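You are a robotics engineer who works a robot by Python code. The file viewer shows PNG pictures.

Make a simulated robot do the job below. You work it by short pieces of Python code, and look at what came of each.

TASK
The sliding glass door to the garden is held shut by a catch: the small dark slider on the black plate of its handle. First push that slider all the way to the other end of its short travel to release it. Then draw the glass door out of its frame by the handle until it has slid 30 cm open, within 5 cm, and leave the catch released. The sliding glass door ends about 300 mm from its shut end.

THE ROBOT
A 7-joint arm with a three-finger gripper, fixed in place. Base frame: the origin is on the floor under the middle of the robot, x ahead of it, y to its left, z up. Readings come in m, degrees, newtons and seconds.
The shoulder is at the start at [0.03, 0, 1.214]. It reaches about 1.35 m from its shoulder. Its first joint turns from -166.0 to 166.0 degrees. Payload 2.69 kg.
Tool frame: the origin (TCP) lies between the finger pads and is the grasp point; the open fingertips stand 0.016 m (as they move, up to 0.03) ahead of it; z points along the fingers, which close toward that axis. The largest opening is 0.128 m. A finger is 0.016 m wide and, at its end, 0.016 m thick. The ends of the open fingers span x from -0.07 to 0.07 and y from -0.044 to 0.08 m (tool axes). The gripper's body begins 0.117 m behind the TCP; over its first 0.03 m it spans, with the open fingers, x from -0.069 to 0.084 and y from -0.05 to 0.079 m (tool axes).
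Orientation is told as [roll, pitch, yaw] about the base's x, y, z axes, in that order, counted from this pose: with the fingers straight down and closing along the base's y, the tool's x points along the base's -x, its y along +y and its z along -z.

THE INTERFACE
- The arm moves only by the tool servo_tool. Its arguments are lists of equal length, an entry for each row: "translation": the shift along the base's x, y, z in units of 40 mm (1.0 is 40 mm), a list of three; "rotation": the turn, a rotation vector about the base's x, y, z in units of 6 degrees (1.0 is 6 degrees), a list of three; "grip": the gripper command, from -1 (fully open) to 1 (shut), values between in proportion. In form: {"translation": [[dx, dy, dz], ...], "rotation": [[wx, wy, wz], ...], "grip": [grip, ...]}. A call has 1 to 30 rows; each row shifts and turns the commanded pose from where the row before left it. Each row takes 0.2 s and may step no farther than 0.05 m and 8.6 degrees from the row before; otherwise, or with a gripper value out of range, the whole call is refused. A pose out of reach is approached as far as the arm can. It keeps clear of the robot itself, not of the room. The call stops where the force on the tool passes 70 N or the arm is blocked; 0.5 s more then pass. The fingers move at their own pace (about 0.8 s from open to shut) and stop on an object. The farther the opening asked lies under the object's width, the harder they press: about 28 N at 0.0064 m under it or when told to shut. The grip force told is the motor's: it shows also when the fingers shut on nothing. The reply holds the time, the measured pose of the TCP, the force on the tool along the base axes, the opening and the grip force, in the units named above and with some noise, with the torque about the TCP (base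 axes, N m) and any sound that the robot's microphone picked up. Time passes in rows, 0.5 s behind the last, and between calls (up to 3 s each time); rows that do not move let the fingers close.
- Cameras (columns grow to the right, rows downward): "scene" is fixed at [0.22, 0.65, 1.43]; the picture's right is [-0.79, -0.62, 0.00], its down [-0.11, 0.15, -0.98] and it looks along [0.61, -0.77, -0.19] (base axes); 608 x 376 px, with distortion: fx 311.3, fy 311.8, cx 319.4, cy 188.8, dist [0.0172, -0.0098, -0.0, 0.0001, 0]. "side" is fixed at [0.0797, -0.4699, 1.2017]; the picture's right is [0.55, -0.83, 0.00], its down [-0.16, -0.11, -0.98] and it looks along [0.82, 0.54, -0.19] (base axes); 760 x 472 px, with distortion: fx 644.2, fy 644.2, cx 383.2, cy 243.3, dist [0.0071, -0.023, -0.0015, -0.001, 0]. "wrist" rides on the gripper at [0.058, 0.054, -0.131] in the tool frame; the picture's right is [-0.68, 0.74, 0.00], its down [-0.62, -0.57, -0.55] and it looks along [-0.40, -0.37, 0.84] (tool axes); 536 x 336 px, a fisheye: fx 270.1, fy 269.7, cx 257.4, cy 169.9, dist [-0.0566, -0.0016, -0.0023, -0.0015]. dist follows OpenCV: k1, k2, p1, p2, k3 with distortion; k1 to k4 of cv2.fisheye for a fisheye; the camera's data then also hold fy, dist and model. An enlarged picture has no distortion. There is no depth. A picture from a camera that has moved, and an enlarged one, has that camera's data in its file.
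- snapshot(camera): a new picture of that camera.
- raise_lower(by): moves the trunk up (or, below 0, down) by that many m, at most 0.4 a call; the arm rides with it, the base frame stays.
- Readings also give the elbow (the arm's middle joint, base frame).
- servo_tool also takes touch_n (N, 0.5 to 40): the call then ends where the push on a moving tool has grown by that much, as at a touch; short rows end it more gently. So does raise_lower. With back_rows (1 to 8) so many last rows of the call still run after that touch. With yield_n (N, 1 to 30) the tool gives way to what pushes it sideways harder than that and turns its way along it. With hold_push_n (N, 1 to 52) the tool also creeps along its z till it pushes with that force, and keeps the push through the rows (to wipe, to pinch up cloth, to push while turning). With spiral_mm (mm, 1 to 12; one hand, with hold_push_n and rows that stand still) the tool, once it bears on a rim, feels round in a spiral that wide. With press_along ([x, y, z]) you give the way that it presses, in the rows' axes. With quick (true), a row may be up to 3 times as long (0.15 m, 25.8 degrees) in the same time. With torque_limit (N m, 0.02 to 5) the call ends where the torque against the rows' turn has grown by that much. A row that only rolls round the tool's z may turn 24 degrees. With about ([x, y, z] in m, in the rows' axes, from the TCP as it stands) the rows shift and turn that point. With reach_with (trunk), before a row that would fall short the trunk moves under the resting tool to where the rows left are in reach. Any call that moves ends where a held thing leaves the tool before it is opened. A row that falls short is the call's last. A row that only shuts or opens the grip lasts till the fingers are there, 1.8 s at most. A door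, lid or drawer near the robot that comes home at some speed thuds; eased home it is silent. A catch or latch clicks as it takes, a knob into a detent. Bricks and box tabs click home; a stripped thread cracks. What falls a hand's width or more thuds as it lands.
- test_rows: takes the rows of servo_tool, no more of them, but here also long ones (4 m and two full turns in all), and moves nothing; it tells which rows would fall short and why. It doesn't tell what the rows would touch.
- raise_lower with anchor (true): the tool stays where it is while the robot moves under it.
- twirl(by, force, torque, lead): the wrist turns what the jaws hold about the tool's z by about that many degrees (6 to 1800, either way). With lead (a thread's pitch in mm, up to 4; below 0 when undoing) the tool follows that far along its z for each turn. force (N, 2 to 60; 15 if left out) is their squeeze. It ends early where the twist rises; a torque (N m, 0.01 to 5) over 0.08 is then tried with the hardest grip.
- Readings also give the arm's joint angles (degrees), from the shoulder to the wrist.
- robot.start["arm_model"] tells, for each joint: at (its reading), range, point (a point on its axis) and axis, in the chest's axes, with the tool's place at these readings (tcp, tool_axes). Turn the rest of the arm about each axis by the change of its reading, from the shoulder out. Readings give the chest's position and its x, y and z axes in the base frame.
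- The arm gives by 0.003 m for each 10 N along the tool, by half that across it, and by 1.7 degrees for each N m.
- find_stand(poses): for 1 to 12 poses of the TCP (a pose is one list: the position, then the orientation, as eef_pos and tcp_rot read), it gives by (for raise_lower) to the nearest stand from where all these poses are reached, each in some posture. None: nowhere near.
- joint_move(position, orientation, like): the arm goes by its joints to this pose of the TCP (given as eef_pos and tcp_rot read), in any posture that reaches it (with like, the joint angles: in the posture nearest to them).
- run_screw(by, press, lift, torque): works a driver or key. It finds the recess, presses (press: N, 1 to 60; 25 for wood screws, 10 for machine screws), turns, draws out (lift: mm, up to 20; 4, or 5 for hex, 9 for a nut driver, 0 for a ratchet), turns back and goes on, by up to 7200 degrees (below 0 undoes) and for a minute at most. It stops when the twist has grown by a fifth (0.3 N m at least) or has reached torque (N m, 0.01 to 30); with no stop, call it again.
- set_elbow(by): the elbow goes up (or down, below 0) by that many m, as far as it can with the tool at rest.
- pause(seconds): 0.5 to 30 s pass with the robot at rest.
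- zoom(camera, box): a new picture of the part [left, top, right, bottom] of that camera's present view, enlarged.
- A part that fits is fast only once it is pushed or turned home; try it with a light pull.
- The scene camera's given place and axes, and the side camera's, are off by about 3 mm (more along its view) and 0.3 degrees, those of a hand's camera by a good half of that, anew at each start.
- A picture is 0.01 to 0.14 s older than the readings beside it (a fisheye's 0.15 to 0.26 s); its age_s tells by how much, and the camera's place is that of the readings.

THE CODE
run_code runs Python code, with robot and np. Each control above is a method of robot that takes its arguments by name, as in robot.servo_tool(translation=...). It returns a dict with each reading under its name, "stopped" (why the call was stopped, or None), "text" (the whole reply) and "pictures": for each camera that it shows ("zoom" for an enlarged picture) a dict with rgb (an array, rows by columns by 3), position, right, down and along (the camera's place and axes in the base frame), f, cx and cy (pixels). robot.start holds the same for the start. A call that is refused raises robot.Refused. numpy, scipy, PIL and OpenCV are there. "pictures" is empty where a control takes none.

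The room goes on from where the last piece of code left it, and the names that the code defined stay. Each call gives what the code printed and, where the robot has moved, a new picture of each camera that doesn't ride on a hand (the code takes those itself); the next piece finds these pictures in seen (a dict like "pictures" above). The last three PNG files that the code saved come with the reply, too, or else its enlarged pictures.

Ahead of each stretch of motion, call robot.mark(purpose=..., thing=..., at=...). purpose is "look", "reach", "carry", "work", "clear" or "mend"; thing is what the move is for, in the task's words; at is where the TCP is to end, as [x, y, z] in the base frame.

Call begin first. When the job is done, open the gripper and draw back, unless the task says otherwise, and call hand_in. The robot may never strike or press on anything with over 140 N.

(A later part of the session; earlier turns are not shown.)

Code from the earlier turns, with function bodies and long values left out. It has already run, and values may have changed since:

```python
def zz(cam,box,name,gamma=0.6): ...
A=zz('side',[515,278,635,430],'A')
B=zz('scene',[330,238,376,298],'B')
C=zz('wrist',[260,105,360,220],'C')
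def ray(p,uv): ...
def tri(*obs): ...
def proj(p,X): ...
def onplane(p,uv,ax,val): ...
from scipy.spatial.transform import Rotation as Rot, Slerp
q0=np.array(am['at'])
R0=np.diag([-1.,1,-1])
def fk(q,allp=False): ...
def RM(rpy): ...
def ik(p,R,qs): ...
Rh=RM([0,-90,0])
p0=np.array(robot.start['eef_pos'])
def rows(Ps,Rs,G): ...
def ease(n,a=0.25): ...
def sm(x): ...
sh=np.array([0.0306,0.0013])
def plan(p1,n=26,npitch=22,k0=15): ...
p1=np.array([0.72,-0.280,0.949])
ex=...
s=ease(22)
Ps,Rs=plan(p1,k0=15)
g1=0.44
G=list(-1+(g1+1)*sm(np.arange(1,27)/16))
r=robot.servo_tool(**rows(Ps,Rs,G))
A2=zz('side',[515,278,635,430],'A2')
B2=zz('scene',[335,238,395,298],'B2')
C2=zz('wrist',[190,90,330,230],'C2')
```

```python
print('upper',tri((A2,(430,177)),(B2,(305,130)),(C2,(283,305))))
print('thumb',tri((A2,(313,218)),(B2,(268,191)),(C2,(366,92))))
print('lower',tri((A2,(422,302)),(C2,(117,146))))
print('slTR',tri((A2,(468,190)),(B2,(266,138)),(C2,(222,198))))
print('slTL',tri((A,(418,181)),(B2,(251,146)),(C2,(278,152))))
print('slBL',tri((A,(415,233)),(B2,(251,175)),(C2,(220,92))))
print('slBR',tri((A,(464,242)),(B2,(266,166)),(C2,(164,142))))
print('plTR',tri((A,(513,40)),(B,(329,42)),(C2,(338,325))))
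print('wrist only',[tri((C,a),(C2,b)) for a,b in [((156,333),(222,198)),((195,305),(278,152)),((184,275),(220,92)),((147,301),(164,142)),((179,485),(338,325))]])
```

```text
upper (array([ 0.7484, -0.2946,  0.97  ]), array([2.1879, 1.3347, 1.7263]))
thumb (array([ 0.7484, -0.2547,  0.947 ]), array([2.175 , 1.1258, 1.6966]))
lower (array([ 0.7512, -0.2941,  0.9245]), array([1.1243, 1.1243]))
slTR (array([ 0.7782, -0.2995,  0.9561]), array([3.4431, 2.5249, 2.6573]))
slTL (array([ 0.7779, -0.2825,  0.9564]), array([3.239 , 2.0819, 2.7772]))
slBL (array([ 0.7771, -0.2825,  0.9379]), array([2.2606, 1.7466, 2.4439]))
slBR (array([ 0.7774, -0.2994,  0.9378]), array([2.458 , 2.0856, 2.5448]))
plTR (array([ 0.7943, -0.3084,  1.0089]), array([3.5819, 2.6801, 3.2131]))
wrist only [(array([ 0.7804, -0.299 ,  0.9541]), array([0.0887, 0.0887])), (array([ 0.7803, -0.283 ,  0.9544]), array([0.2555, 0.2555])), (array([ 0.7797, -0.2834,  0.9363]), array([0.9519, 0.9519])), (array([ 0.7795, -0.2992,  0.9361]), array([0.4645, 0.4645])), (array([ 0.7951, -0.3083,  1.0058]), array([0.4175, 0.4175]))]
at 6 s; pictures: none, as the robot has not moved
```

```python
def go(d,n,g,a=0.3,**kw):
    s=np.diff(ease(n,a));d=np.array(d,float)
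    return robot.servo_tool(translation=[(d*u/0.04).tolist() for u in s],rotation=[[0,0,0]]*n,grip=[g]*n,**kw)
r=go([0.039,0.0005,0],9,g1,touch_n=5);print(r['text'])
if r['stopped'] is None:
    robot.mark(purpose='work',thing='slider of the catch',at=[0.759,-0.280,0.915])
    r=go([0,0,-0.04],16,g1,a=0.1,touch_n=12);print(r['text'])
A3=zz('side',[515,278,635,430],'A3')
B3=zz('scene',[335,238,395,298],'B3')
C3=zz('wrist',[190,90,330,230],'C3')
```

```text
time: 8.0
eef_pos: [0.7595, -0.28, 0.9472]
tcp_rot: [-160.4, -90.0, 160.5]
contact_force: [0.2, 0.7, 0.2]
moment: [0.01, 0.03, -0.03]
grip_width: 0.0366
grasp_force: 0.1
joint angles: [32.1, 14.1, 78.9, 70.3, -33.2, -76.0, 9.0]
elbow: [0.3174, -0.1818, 1.4204]
joints allow a turn about the tool's z of: [170.0, -180.0]
trunk travel left (down, up): [-0.161, 0.189]
chest position: [0.0007, 0.0012, 1.2136]
chest axes: [[1.0, 0.0001, -0.0001], [-0.0001, 1.0, 0.0001], [0.0001, -0.0001, 1.0]]
time: 11.9
eef_pos: [0.7593, -0.281, 0.91]
tcp_rot: [-154.8, -89.3, 154.7]
contact_force: [-1.8, -0.6, 9.1]
moment: [-0.1, -0.22, -0.03]
grip_width: 0.0361
grasp_force: 4.0
joint angles: [32.1, 19.3, 79.4, 66.5, -32.9, -78.1, 7.7]
elbow: [0.3324, -0.1899, 1.3869]
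joints allow a turn about the tool's z of: [170.0, -180.0]
trunk travel left (down, up): [-0.161, 0.189]
chest position: [0.0003, 0.0014, 1.2137]
chest axes: [[1.0, 0.0001, 0.0003], [-0.0001, 1.0, -0.0001], [-0.0003, 0.0001, 1.0]]
A3 {'position': array([ 0.0797, -0.4699,  1.2017]), 'right': array([ 0.5515, -0.8342,  0.    ]), 'down': array([-0.162 , -0.1071, -0.981 ]), 'along': array([ 0.8183,  0.541 , -0.1942]), 'f': 1997.6, 'cx': -215.7, 'cy': -107.9, 'age_s': 0.028} (473, 760, 3)
B3 {'position': array([0.22, 0.65, 1.43]), 'right': array([-0.7877, -0.6161,  0.    ]), 'down': array([-0.1142,  0.146 , -0.9827]), 'along': array([ 0.6054, -0.774 , -0.1854]), 'f': 1968.9, 'cx': 15.7, 'cy': -310.6, 'age_s': 0.037} (378, 608, 3)
C3 {'position': array([ 0.6285, -0.2296,  0.8493]), 'right': array([-0.0091,  0.7402,  0.6723]), 'down': array([-0.5547, -0.5632,  0.6125]), 'along': array([ 0.8321, -0.3673,  0.4157]), 'f': 970.5, 'cx': 257.5, 'cy': 307.8, 'age_s': 0.177} (536, 536, 3)
at 12 s; pictures: scene, side, A3.png, B3.png, C3.png
```

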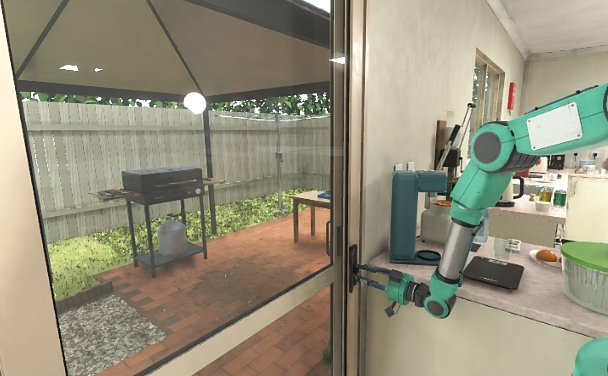

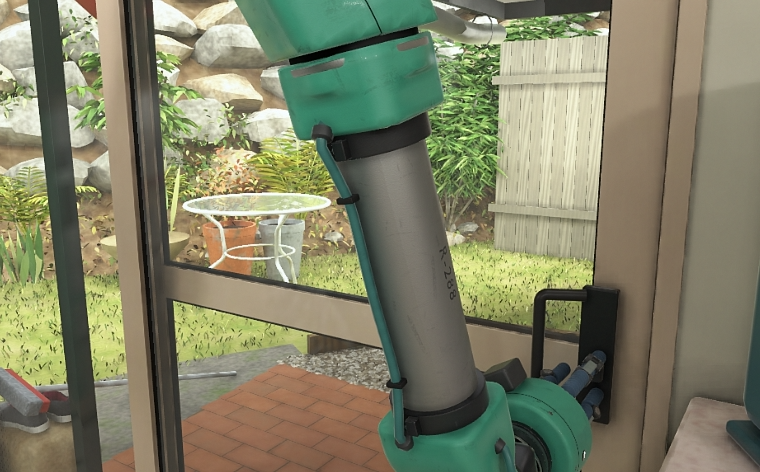

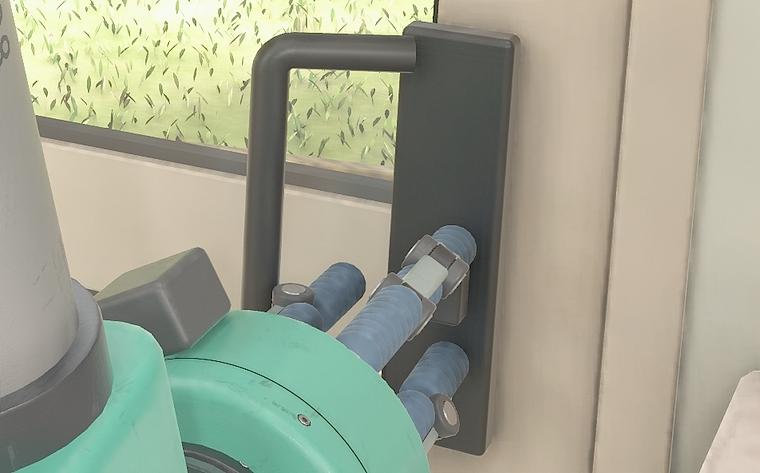

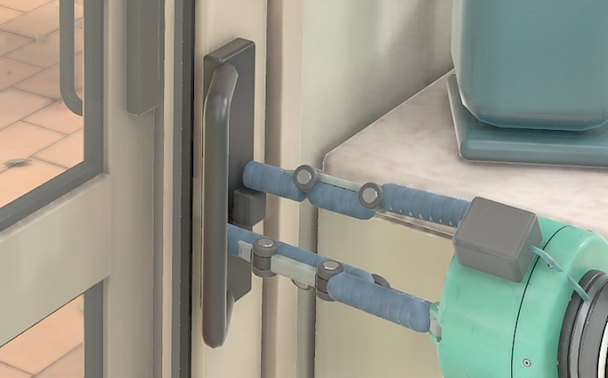

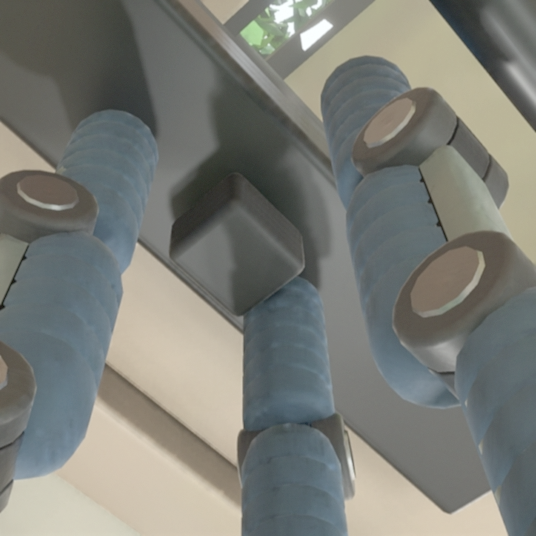

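```python
print(onplane(A,(464,242),0,0.7765),onplane(A3,(458,326),0,0.7765))
r=go([0,0,-0.010],8,g1,a=0.1,touch_n=9);print(r['text'],r['stopped'])
A4=zz('side',[515,278,635,430],'A4')
C4=zz('wrist',[190,90,330,230],'C4')
```

```text
[ 0.7765 -0.3     0.9408] [ 0.7765 -0.2999  0.9089]
time: 13.3
eef_pos: [0.7594, -0.2812, 0.9102]
tcp_rot: [-154.2, -89.0, 154.3]
contact_force: [-0.5, 0.3, 4.4]
moment: [-0.05, -0.12, 0.03]
grip_width: 0.0358
grasp_force: 2.0
joint angles: [32.1, 19.5, 79.5, 66.3, -33.0, -78.5, 7.5]
elbow: [0.3332, -0.1892, 1.3862]
joints allow a turn about the tool's z of: [170.0, -180.0]
trunk travel left (down, up): [-0.161, 0.189]
chest position: [0.0006, 0.0013, 1.2136]
chest axes: [[1.0, 0.0001, 0.0], [-0.0001, 1.0, 0.0], [0.0, 0.0, 1.0]]
stopped in row 5: the force on the tool changed by as much as was asked; the commanded pose now lies on the row's line, as far along as the tool got stopped in row 5: the force on the tool changed by as much as was asked; the commanded pose now lies on the row's line, as far along as the tool got
A4 {'position': array([ 0.0797, -0.4699,  1.2017]), 'right': array([ 0.5515, -0.8342,  0.    ]), 'down': array([-0.162 , -0.1071, -0.981 ]), 'along': array([ 0.8183,  0.541 , -0.1942]), 'f': 1997.6, 'cx': -215.7, 'cy': -107.9, 'age_s': 0.017} (473, 760, 3)
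C4 {'position': array([ 0.6288, -0.2313,  0.8486]), 'right': array([-0.0122,  0.7413,  0.6711]), 'down': array([-0.5563, -0.5627,  0.6114]), 'along': array([ 0.8309, -0.3658,  0.4193]), 'f': 970.5, 'cx': 257.5, 'cy': 307.8, 'age_s': 0.165} (536, 536, 3)
at 13 s; pictures: scene, side, A4.png, C4.png
```

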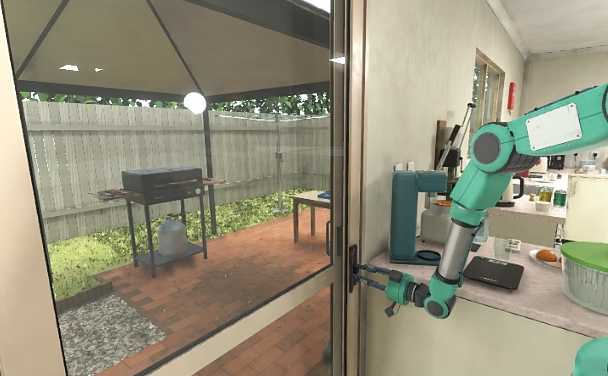

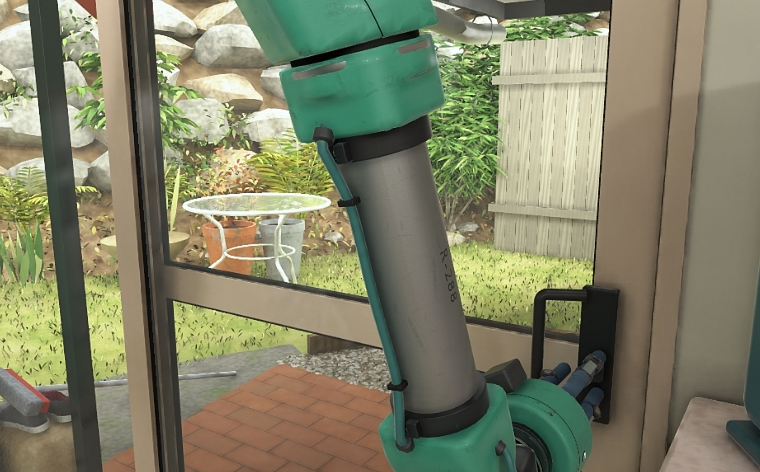

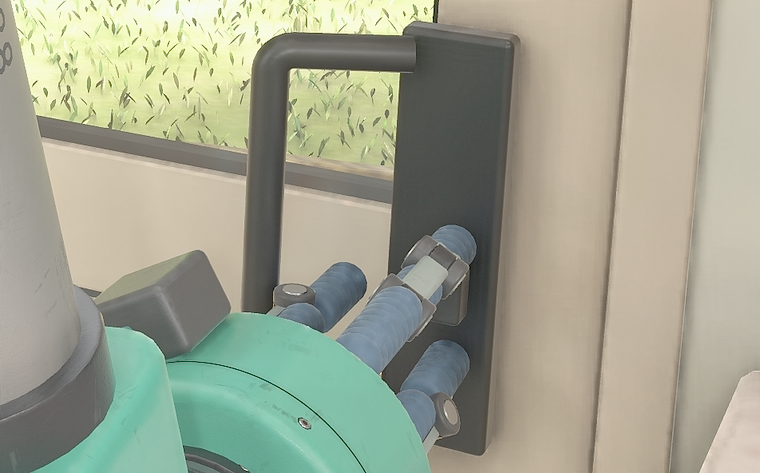

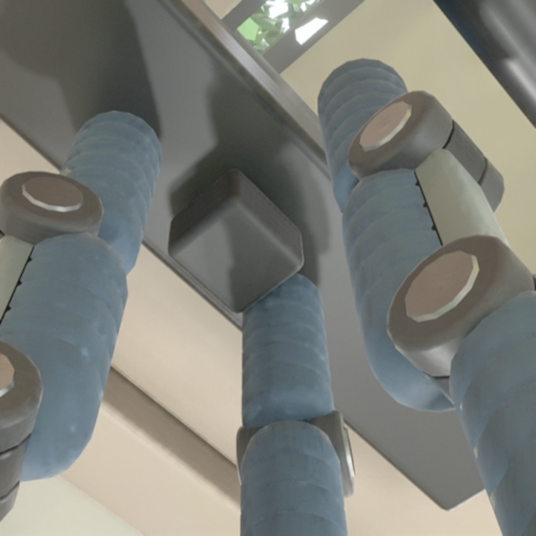

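```python
pc=np.array(r['eef_pos'])
n=14;t=np.arange(n+1)/n
goal=np.array([0.717,-0.2355,0.932])
Ps=[np.array([pc[0]+(goal[0]-pc[0])*sm((u-0.04)/0.5),pc[1]+(goal[1]-pc[1])*sm((u-0.42)/0.58),pc[2]+0.0035*sm(u/0.14)+(goal[2]-pc[2]-0.0035)*sm((u-0.35)/0.65)]) for u in t]
g2=0.12
G=[g1+(g2-g1)*sm((u-0.42)/0.35) for u in t[1:]]
robot.mark(purpose='reach',thing='handle of the sliding glass door',at=[0.761,-0.2355,0.932])
r=robot.servo_tool(**rows(Ps,[Rh]*(n+1),G));print(r['text'])
A5=zz('side',[515,278,635,430],'A5')
B5=zz('scene',[335,238,395,298],'B5')
C5=zz('wrist',[160,60,360,260],'C5')
```

```text
time: 16.6
eef_pos: [0.7171, -0.2352, 0.9299]
tcp_rot: [-42.0, -89.9, 41.9]
contact_force: [0.2, -0.3, -0.2]
moment: [0.01, 0.03, -0.03]
grip_width: 0.0546
grasp_force: 0.0
joint angles: [30.1, 11.5, 82.1, 75.2, -30.5, -80.3, 5.6]
elbow: [0.3102, -0.1657, 1.4225]
joints allow a turn about the tool's z of: [170.0, -180.0]
trunk travel left (down, up): [-0.161, 0.189]
chest position: [0.0007, 0.0013, 1.2136]
chest axes: [[1.0, 0.0001, -0.0001], [-0.0001, 1.0, -0.0001], [0.0001, 0.0001, 1.0]]
A5 {'position': array([ 0.0797, -0.4699,  1.2017]), 'right': array([ 0.5515, -0.8342,  0.    ]), 'down': array([-0.162 , -0.1071, -0.981 ]), 'along': array([ 0.8183,  0.541 , -0.1942]), 'f': 1997.6, 'cx': -215.7, 'cy': -107.9, 'age_s': 0.018} (473, 760, 3)
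B5 {'position': array([0.22, 0.65, 1.43]), 'right': array([-0.7877, -0.6161,  0.    ]), 'down': array([-0.1142,  0.146 , -0.9827]), 'along': array([ 0.6054, -0.774 , -0.1854]), 'f': 1968.9, 'cx': 15.7, 'cy': -310.6, 'age_s': 0.027} (378, 608, 3)
C5 {'position': array([ 0.5856, -0.1834,  0.8716]), 'right': array([0.0007, 0.7374, 0.6755]), 'down': array([-0.5478, -0.5648,  0.6171]), 'along': array([ 0.8366, -0.3704,  0.4036]), 'f': 634.9, 'cx': 259.9, 'cy': 297.6, 'age_s': 0.166} (536, 536, 3)
at 17 s; pictures: scene, side, A5.png, B5.png, C5.png
```

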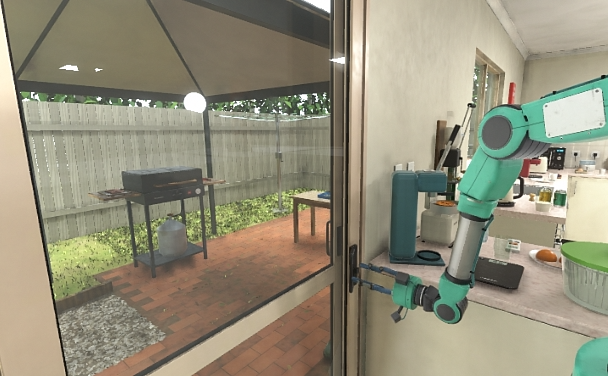

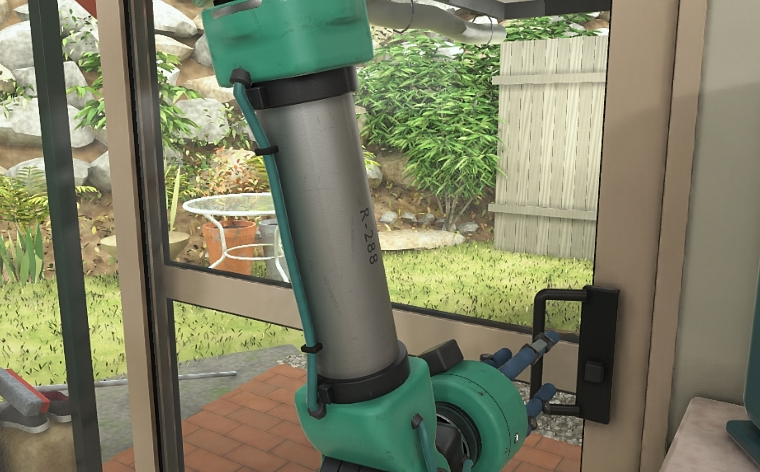

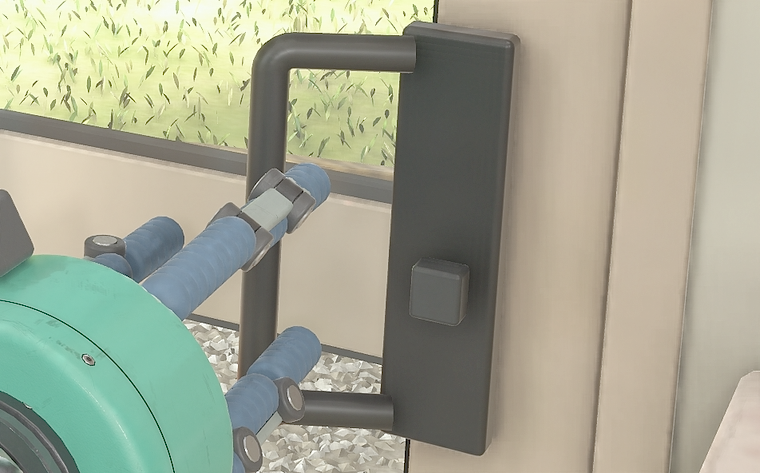

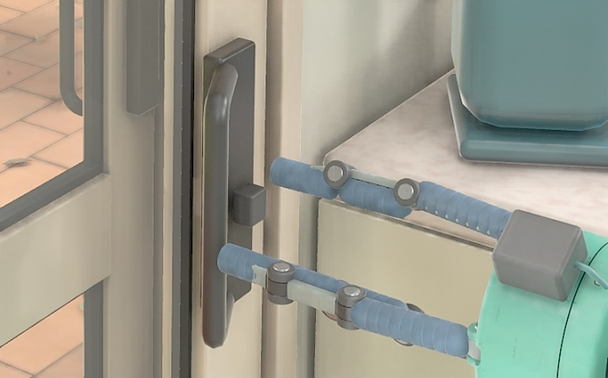

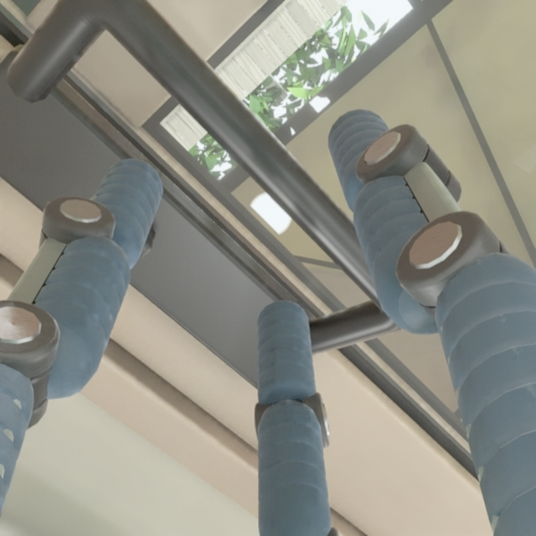

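```python
print(onplane(C5,(250,143),0,0.769),onplane(C5,(180,70),0,0.769))
r=go([0.045,0,0],9,g2,touch_n=6);print(r['text'])
if r['stopped'] is None:
    r=robot.servo_tool(translation=[[0,0,0]]*2,rotation=[[0,0,0]]*2,grip=[1,1]);print(r['text'])
A6=zz('side',[515,278,635,430],'A6')
B6=zz('scene',[335,238,395,298],'B6')
C6=zz('wrist',[160,60,360,260],'C6')
```

```text
[ 0.769  -0.2296  0.9175] [ 0.769  -0.2297  0.8889]
time: 19.0
eef_pos: [0.7613, -0.2348, 0.9313]
tcp_rot: [-97.7, -89.8, 97.8]
contact_force: [0.3, 0.3, -0.2]
moment: [0.01, 0.0, 0.03]
grip_width: 0.0546
grasp_force: 0.0
joint angles: [27.5, 14.8, 79.8, 71.3, -28.3, -77.5, 6.6]
elbow: [0.3349, -0.1589, 1.4123]
joints allow a turn about the tool's z of: [170.0, -180.0]
trunk travel left (down, up): [-0.161, 0.189]
chest position: [0.0007, 0.0013, 1.2136]
chest axes: [[1.0, 0.0001, -0.0001], [-0.0001, 1.0, 0.0], [0.0001, 0.0, 1.0]]
time: 20.2
eef_pos: [0.7625, -0.2338, 0.9303]
tcp_rot: [82.0, -89.9, -81.9]
contact_force: [0.4, 6.2, 1.9]
mean force: [0.27, 3.42, 0.81]
moment: [0.14, 0.0, 0.0]
grip_width: 0.0232
grasp_force: 28.2
joint angles: [27.4, 14.8, 79.8, 71.3, -28.3, -77.5, 6.8]
elbow: [0.3323, -0.1578, 1.4125]
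joints allow a turn about the tool's z of: [170.0, -180.0]
trunk travel left (down, up): [-0.161, 0.189]
chest position: [0.0007, 0.0015, 1.2136]
chest axes: [[1.0, 0.0001, -0.0001], [-0.0001, 1.0, -0.0002], [0.0001, 0.0002, 1.0]]
A6 {'position': array([ 0.0797, -0.4699,  1.2017]), 'right': array([ 0.5515, -0.8342,  0.    ]), 'down': array([-0.162 , -0.1071, -0.981 ]), 'along': array([ 0.8183,  0.541 , -0.1942]), 'f': 1997.6, 'cx': -215.7, 'cy': -107.9, 'age_s': 0.016} (473, 760, 3)
B6 {'position': array([0.22, 0.65, 1.43]), 'right': array([-0.7877, -0.6161,  0.    ]), 'down': array([-0.1142,  0.146 , -0.9827]), 'along': array([ 0.6054, -0.774 , -0.1854]), 'f': 1968.9, 'cx': 15.7, 'cy': -310.6, 'age_s': 0.025} (378, 608, 3)
C6 {'position': array([ 0.6313, -0.1817,  0.8721]), 'right': array([-0.0013,  0.7348,  0.6783]), 'down': array([-0.5466, -0.5686,  0.6148]), 'along': array([ 0.8374, -0.3699,  0.4024]), 'f': 634.9, 'cx': 259.9, 'cy': 297.6, 'age_s': 0.165} (536, 536, 3)
at 20 s; pictures: scene, side, A6.png, B6.png, C6.png
```

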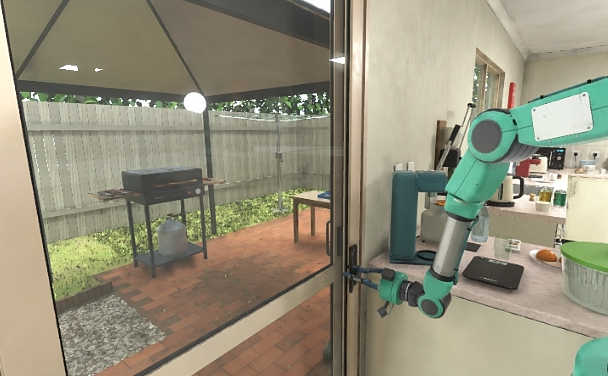

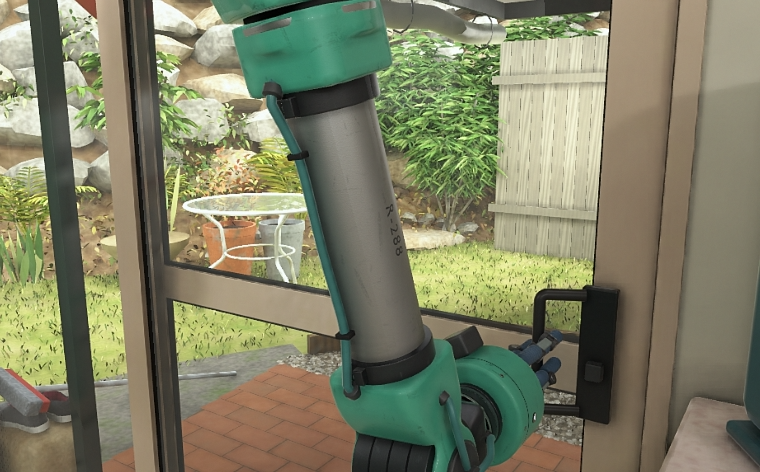

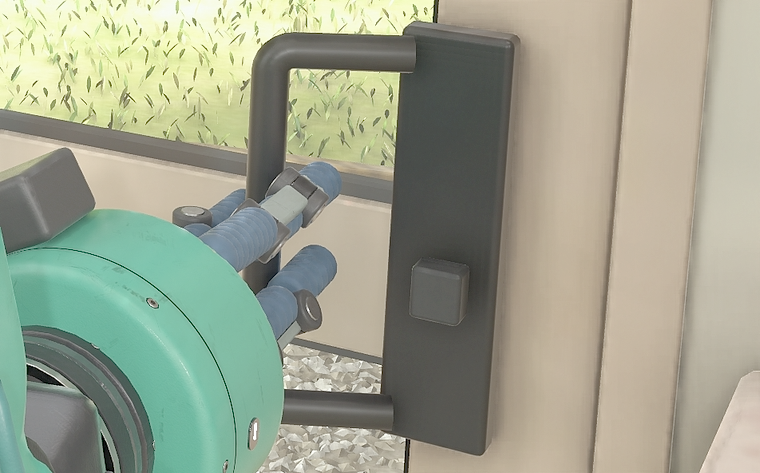

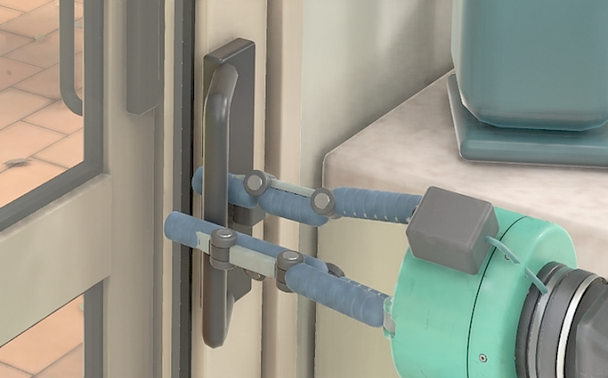

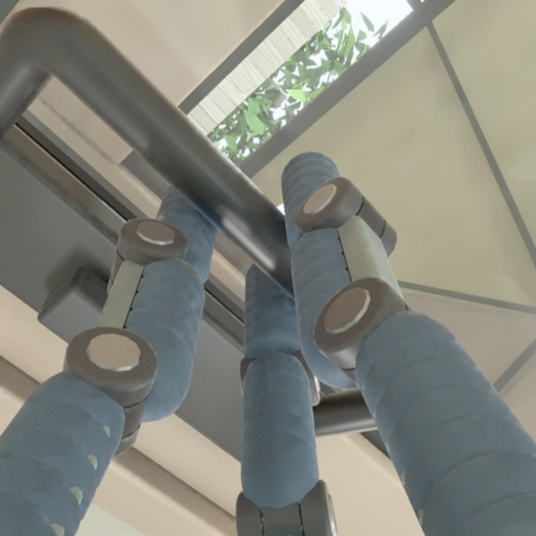

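```python
y0=r['eef_pos'][1]
robot.mark(purpose='work',thing='sliding glass door, by its handle',at=[0.762,y0+0.30,0.931])
r=robot.servo_tool(translation=[[0,d/0.04,0] for d in (0.002,0.004,0.005,0.005,0.005,0.005,0.005)],rotation=[[0,0,0]]*7,grip=[1]*7,touch_n=40);print(r['text'])
if r['stopped'] is None and r['eef_pos'][1]-y0>0.018:
    r=go([0,0.272,0],24,1,a=0.25);print(r['text'])
C7=zz('wrist',[160,60,360,260],'C7')
```

```text
time: 22.1
eef_pos: [0.7618, -0.2064, 0.9291]
tcp_rot: [83.1, -89.8, -83.6]
contact_force: [1.7, -10.5, -0.6]
moment: [0.09, -0.27, -0.16]
grip_width: 0.0227
grasp_force: 27.3
joint angles: [24.4, 13.7, 80.5, 72.6, -24.7, -78.0, 5.6]
elbow: [0.3348, -0.1389, 1.4171]
joints allow a turn about the tool's z of: [170.0, -180.0]
trunk travel left (down, up): [-0.161, 0.189]
chest position: [0.0009, 0.0009, 1.2136]
chest axes: [[1.0, 0.0001, -0.0003], [-0.0001, 1.0, 0.0003], [0.0003, -0.0003, 1.0]]
time: 27.0
eef_pos: [0.7621, 0.0635, 0.9296]
tcp_rot: [89.8, -89.7, -90.3]
contact_force: [0.5, -15.2, 4.2]
moment: [0.09, -0.18, -0.19]
grip_width: 0.0227
grasp_force: 28.1
joint angles: [-8.5, 10.9, 82.4, 76.8, 9.1, -80.2, -1.3]
elbow: [0.3496, 0.0481, 1.4232]
joints allow a turn about the tool's z of: [170.0, -170.0]
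trunk travel left (down, up): [-0.161, 0.189]
chest position: [0.0001, 0.0002, 1.2119]
chest axes: [[1.0, 0.0001, -0.0001], [-0.0001, 1.0, 0.0006], [0.0001, -0.0006, 1.0]]
C7 {'position': array([0.6317, 0.1182, 0.8719]), 'right': array([0.0077, 0.7335, 0.6797]), 'down': array([-0.5554, -0.5621,  0.6128]), 'along': array([ 0.8315, -0.3822,  0.403 ]), 'f': 634.9, 'cx': 259.9, 'cy': 297.6, 'age_s': 0.164} (536, 536, 3)
at 27 s; pictures: scene, side, C7.png
```

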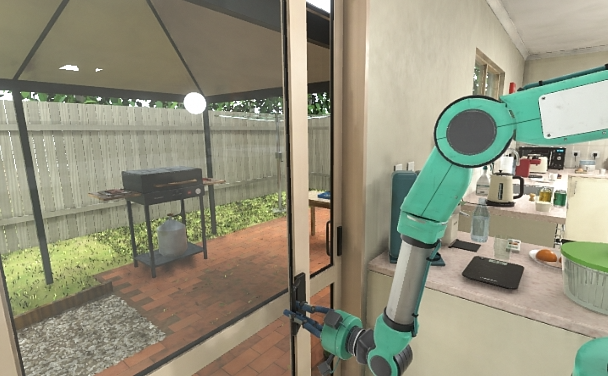

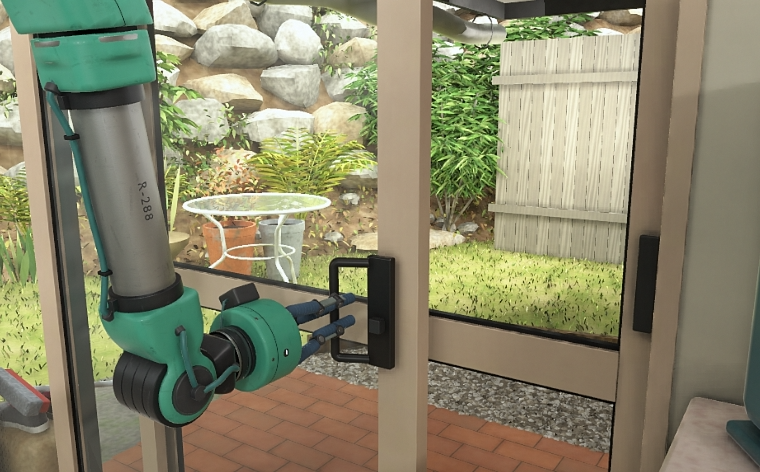

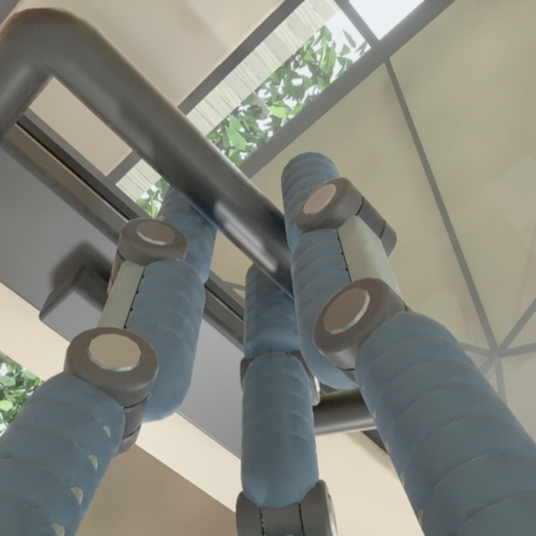

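```python
robot.mark(purpose='clear',thing='handle of the sliding glass door',at=[0.652,0.065,0.93])
s=np.diff(ease(12,0.3));cum=np.cumsum(s)*0.11
T=[[0,0,0]]+[[-0.11*u/0.04,(-0.001/0.04 if i<2 else 0),0] for i,u in enumerate(s)]
G=[g2]+[float(g2+(-1-g2)*sm((c-0.055)/0.045)) for c in cum]
r=robot.servo_tool(translation=T,rotation=[[0,0,0]]*13,grip=G);print(r['text'])
A8=zz('side',[310,245,420,380],'A8')
B8=zz('scene',[270,265,335,340],'B8')
```

```text
time: 31.5
eef_pos: [0.6505, 0.0666, 0.9303]
tcp_rot: [3.9, -89.9, -3.8]
contact_force: [0.0, -0.4, -0.5]
moment: [0.02, -0.04, -0.03]
grip_width: 0.1281
grasp_force: 0.0
joint angles: [-11.0, 3.5, 87.7, 87.6, 10.9, -88.7, -0.2]
elbow: [0.3165, 0.0531, 1.4374]
joints allow a turn about the tool's z of: [170.0, -170.0]
trunk travel left (down, up): [-0.161, 0.189]
chest position: [-0.0001, 0.0002, 1.2138]
chest axes: [[1.0, 0.0001, 0.0], [-0.0001, 1.0, -0.0001], [0.0, 0.0001, 1.0]]
A8 {'position': array([ 0.0797, -0.4699,  1.2017]), 'right': array([ 0.5515, -0.8342,  0.    ]), 'down': array([-0.162 , -0.1071, -0.981 ]), 'along': array([ 0.8183,  0.541 , -0.1942]), 'f': 2253.4, 'cx': 443.4, 'cy': -6.2, 'age_s': 0.045} (473, 760, 3)
B8 {'position': array([0.22, 0.65, 1.43]), 'right': array([-0.7877, -0.6161,  0.    ]), 'down': array([-0.1142,  0.146 , -0.9827]), 'along': array([ 0.6054, -0.774 , -0.1854]), 'f': 1577.3, 'cx': 389.4, 'cy': -385.0, 'age_s': 0.021} (378, 608, 3)
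at 32 s; pictures: scene, side, A8.png, B8.png
```

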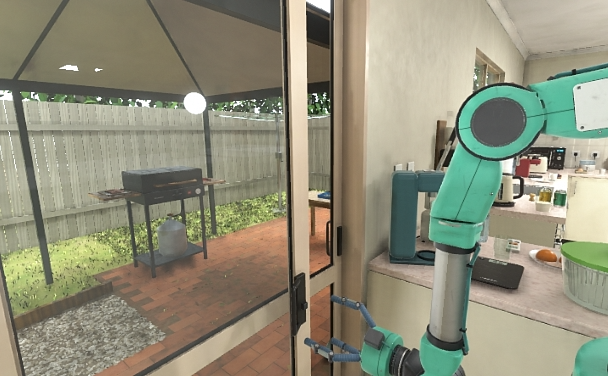

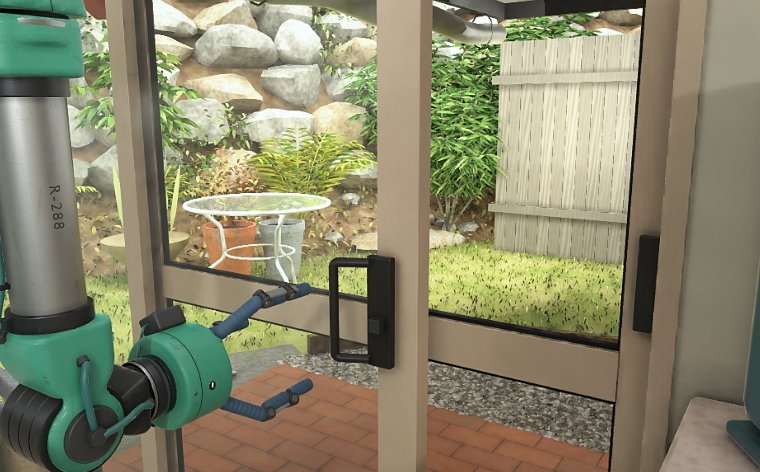

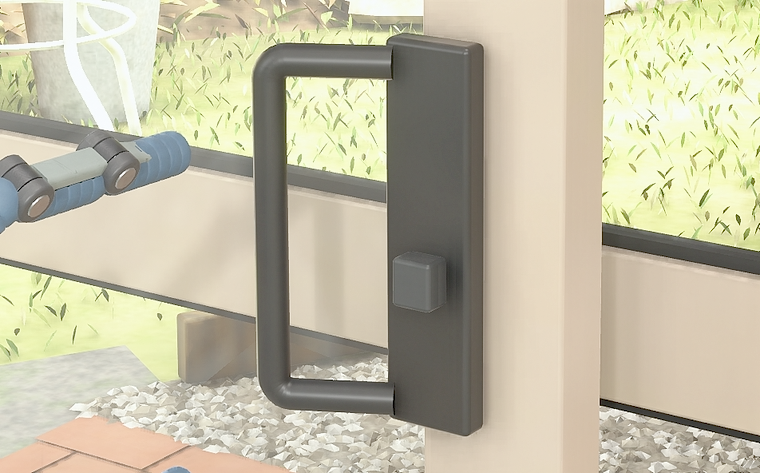

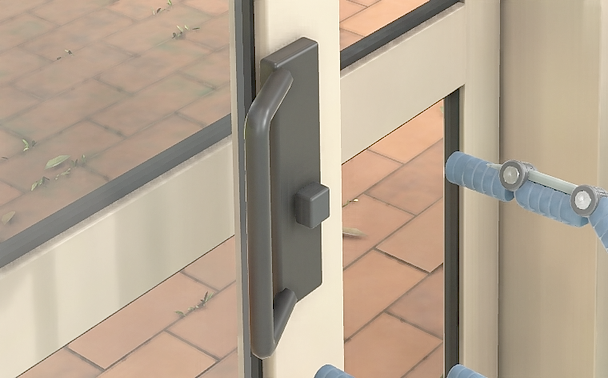

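```python
print('plate TR',tri((A8,(468,47)),(B8,(317,42))),'was y -0.3077')
print('slider BR',tri((A8,(428,312)),(B8,(329,216))),'was z 0.9395')
```

```text
plate TR (array([ 0.791 , -0.0098,  1.0108]), array([2.4788, 2.4788])) was y -0.3077
slider BR (array([ 0.7757, -0.0014,  0.9071]), array([1.9761, 1.9761])) was z 0.9395
at 32 s; pictures: none, as the robot has not moved
```

Request:
hand_in()

```text
Handed in.
```

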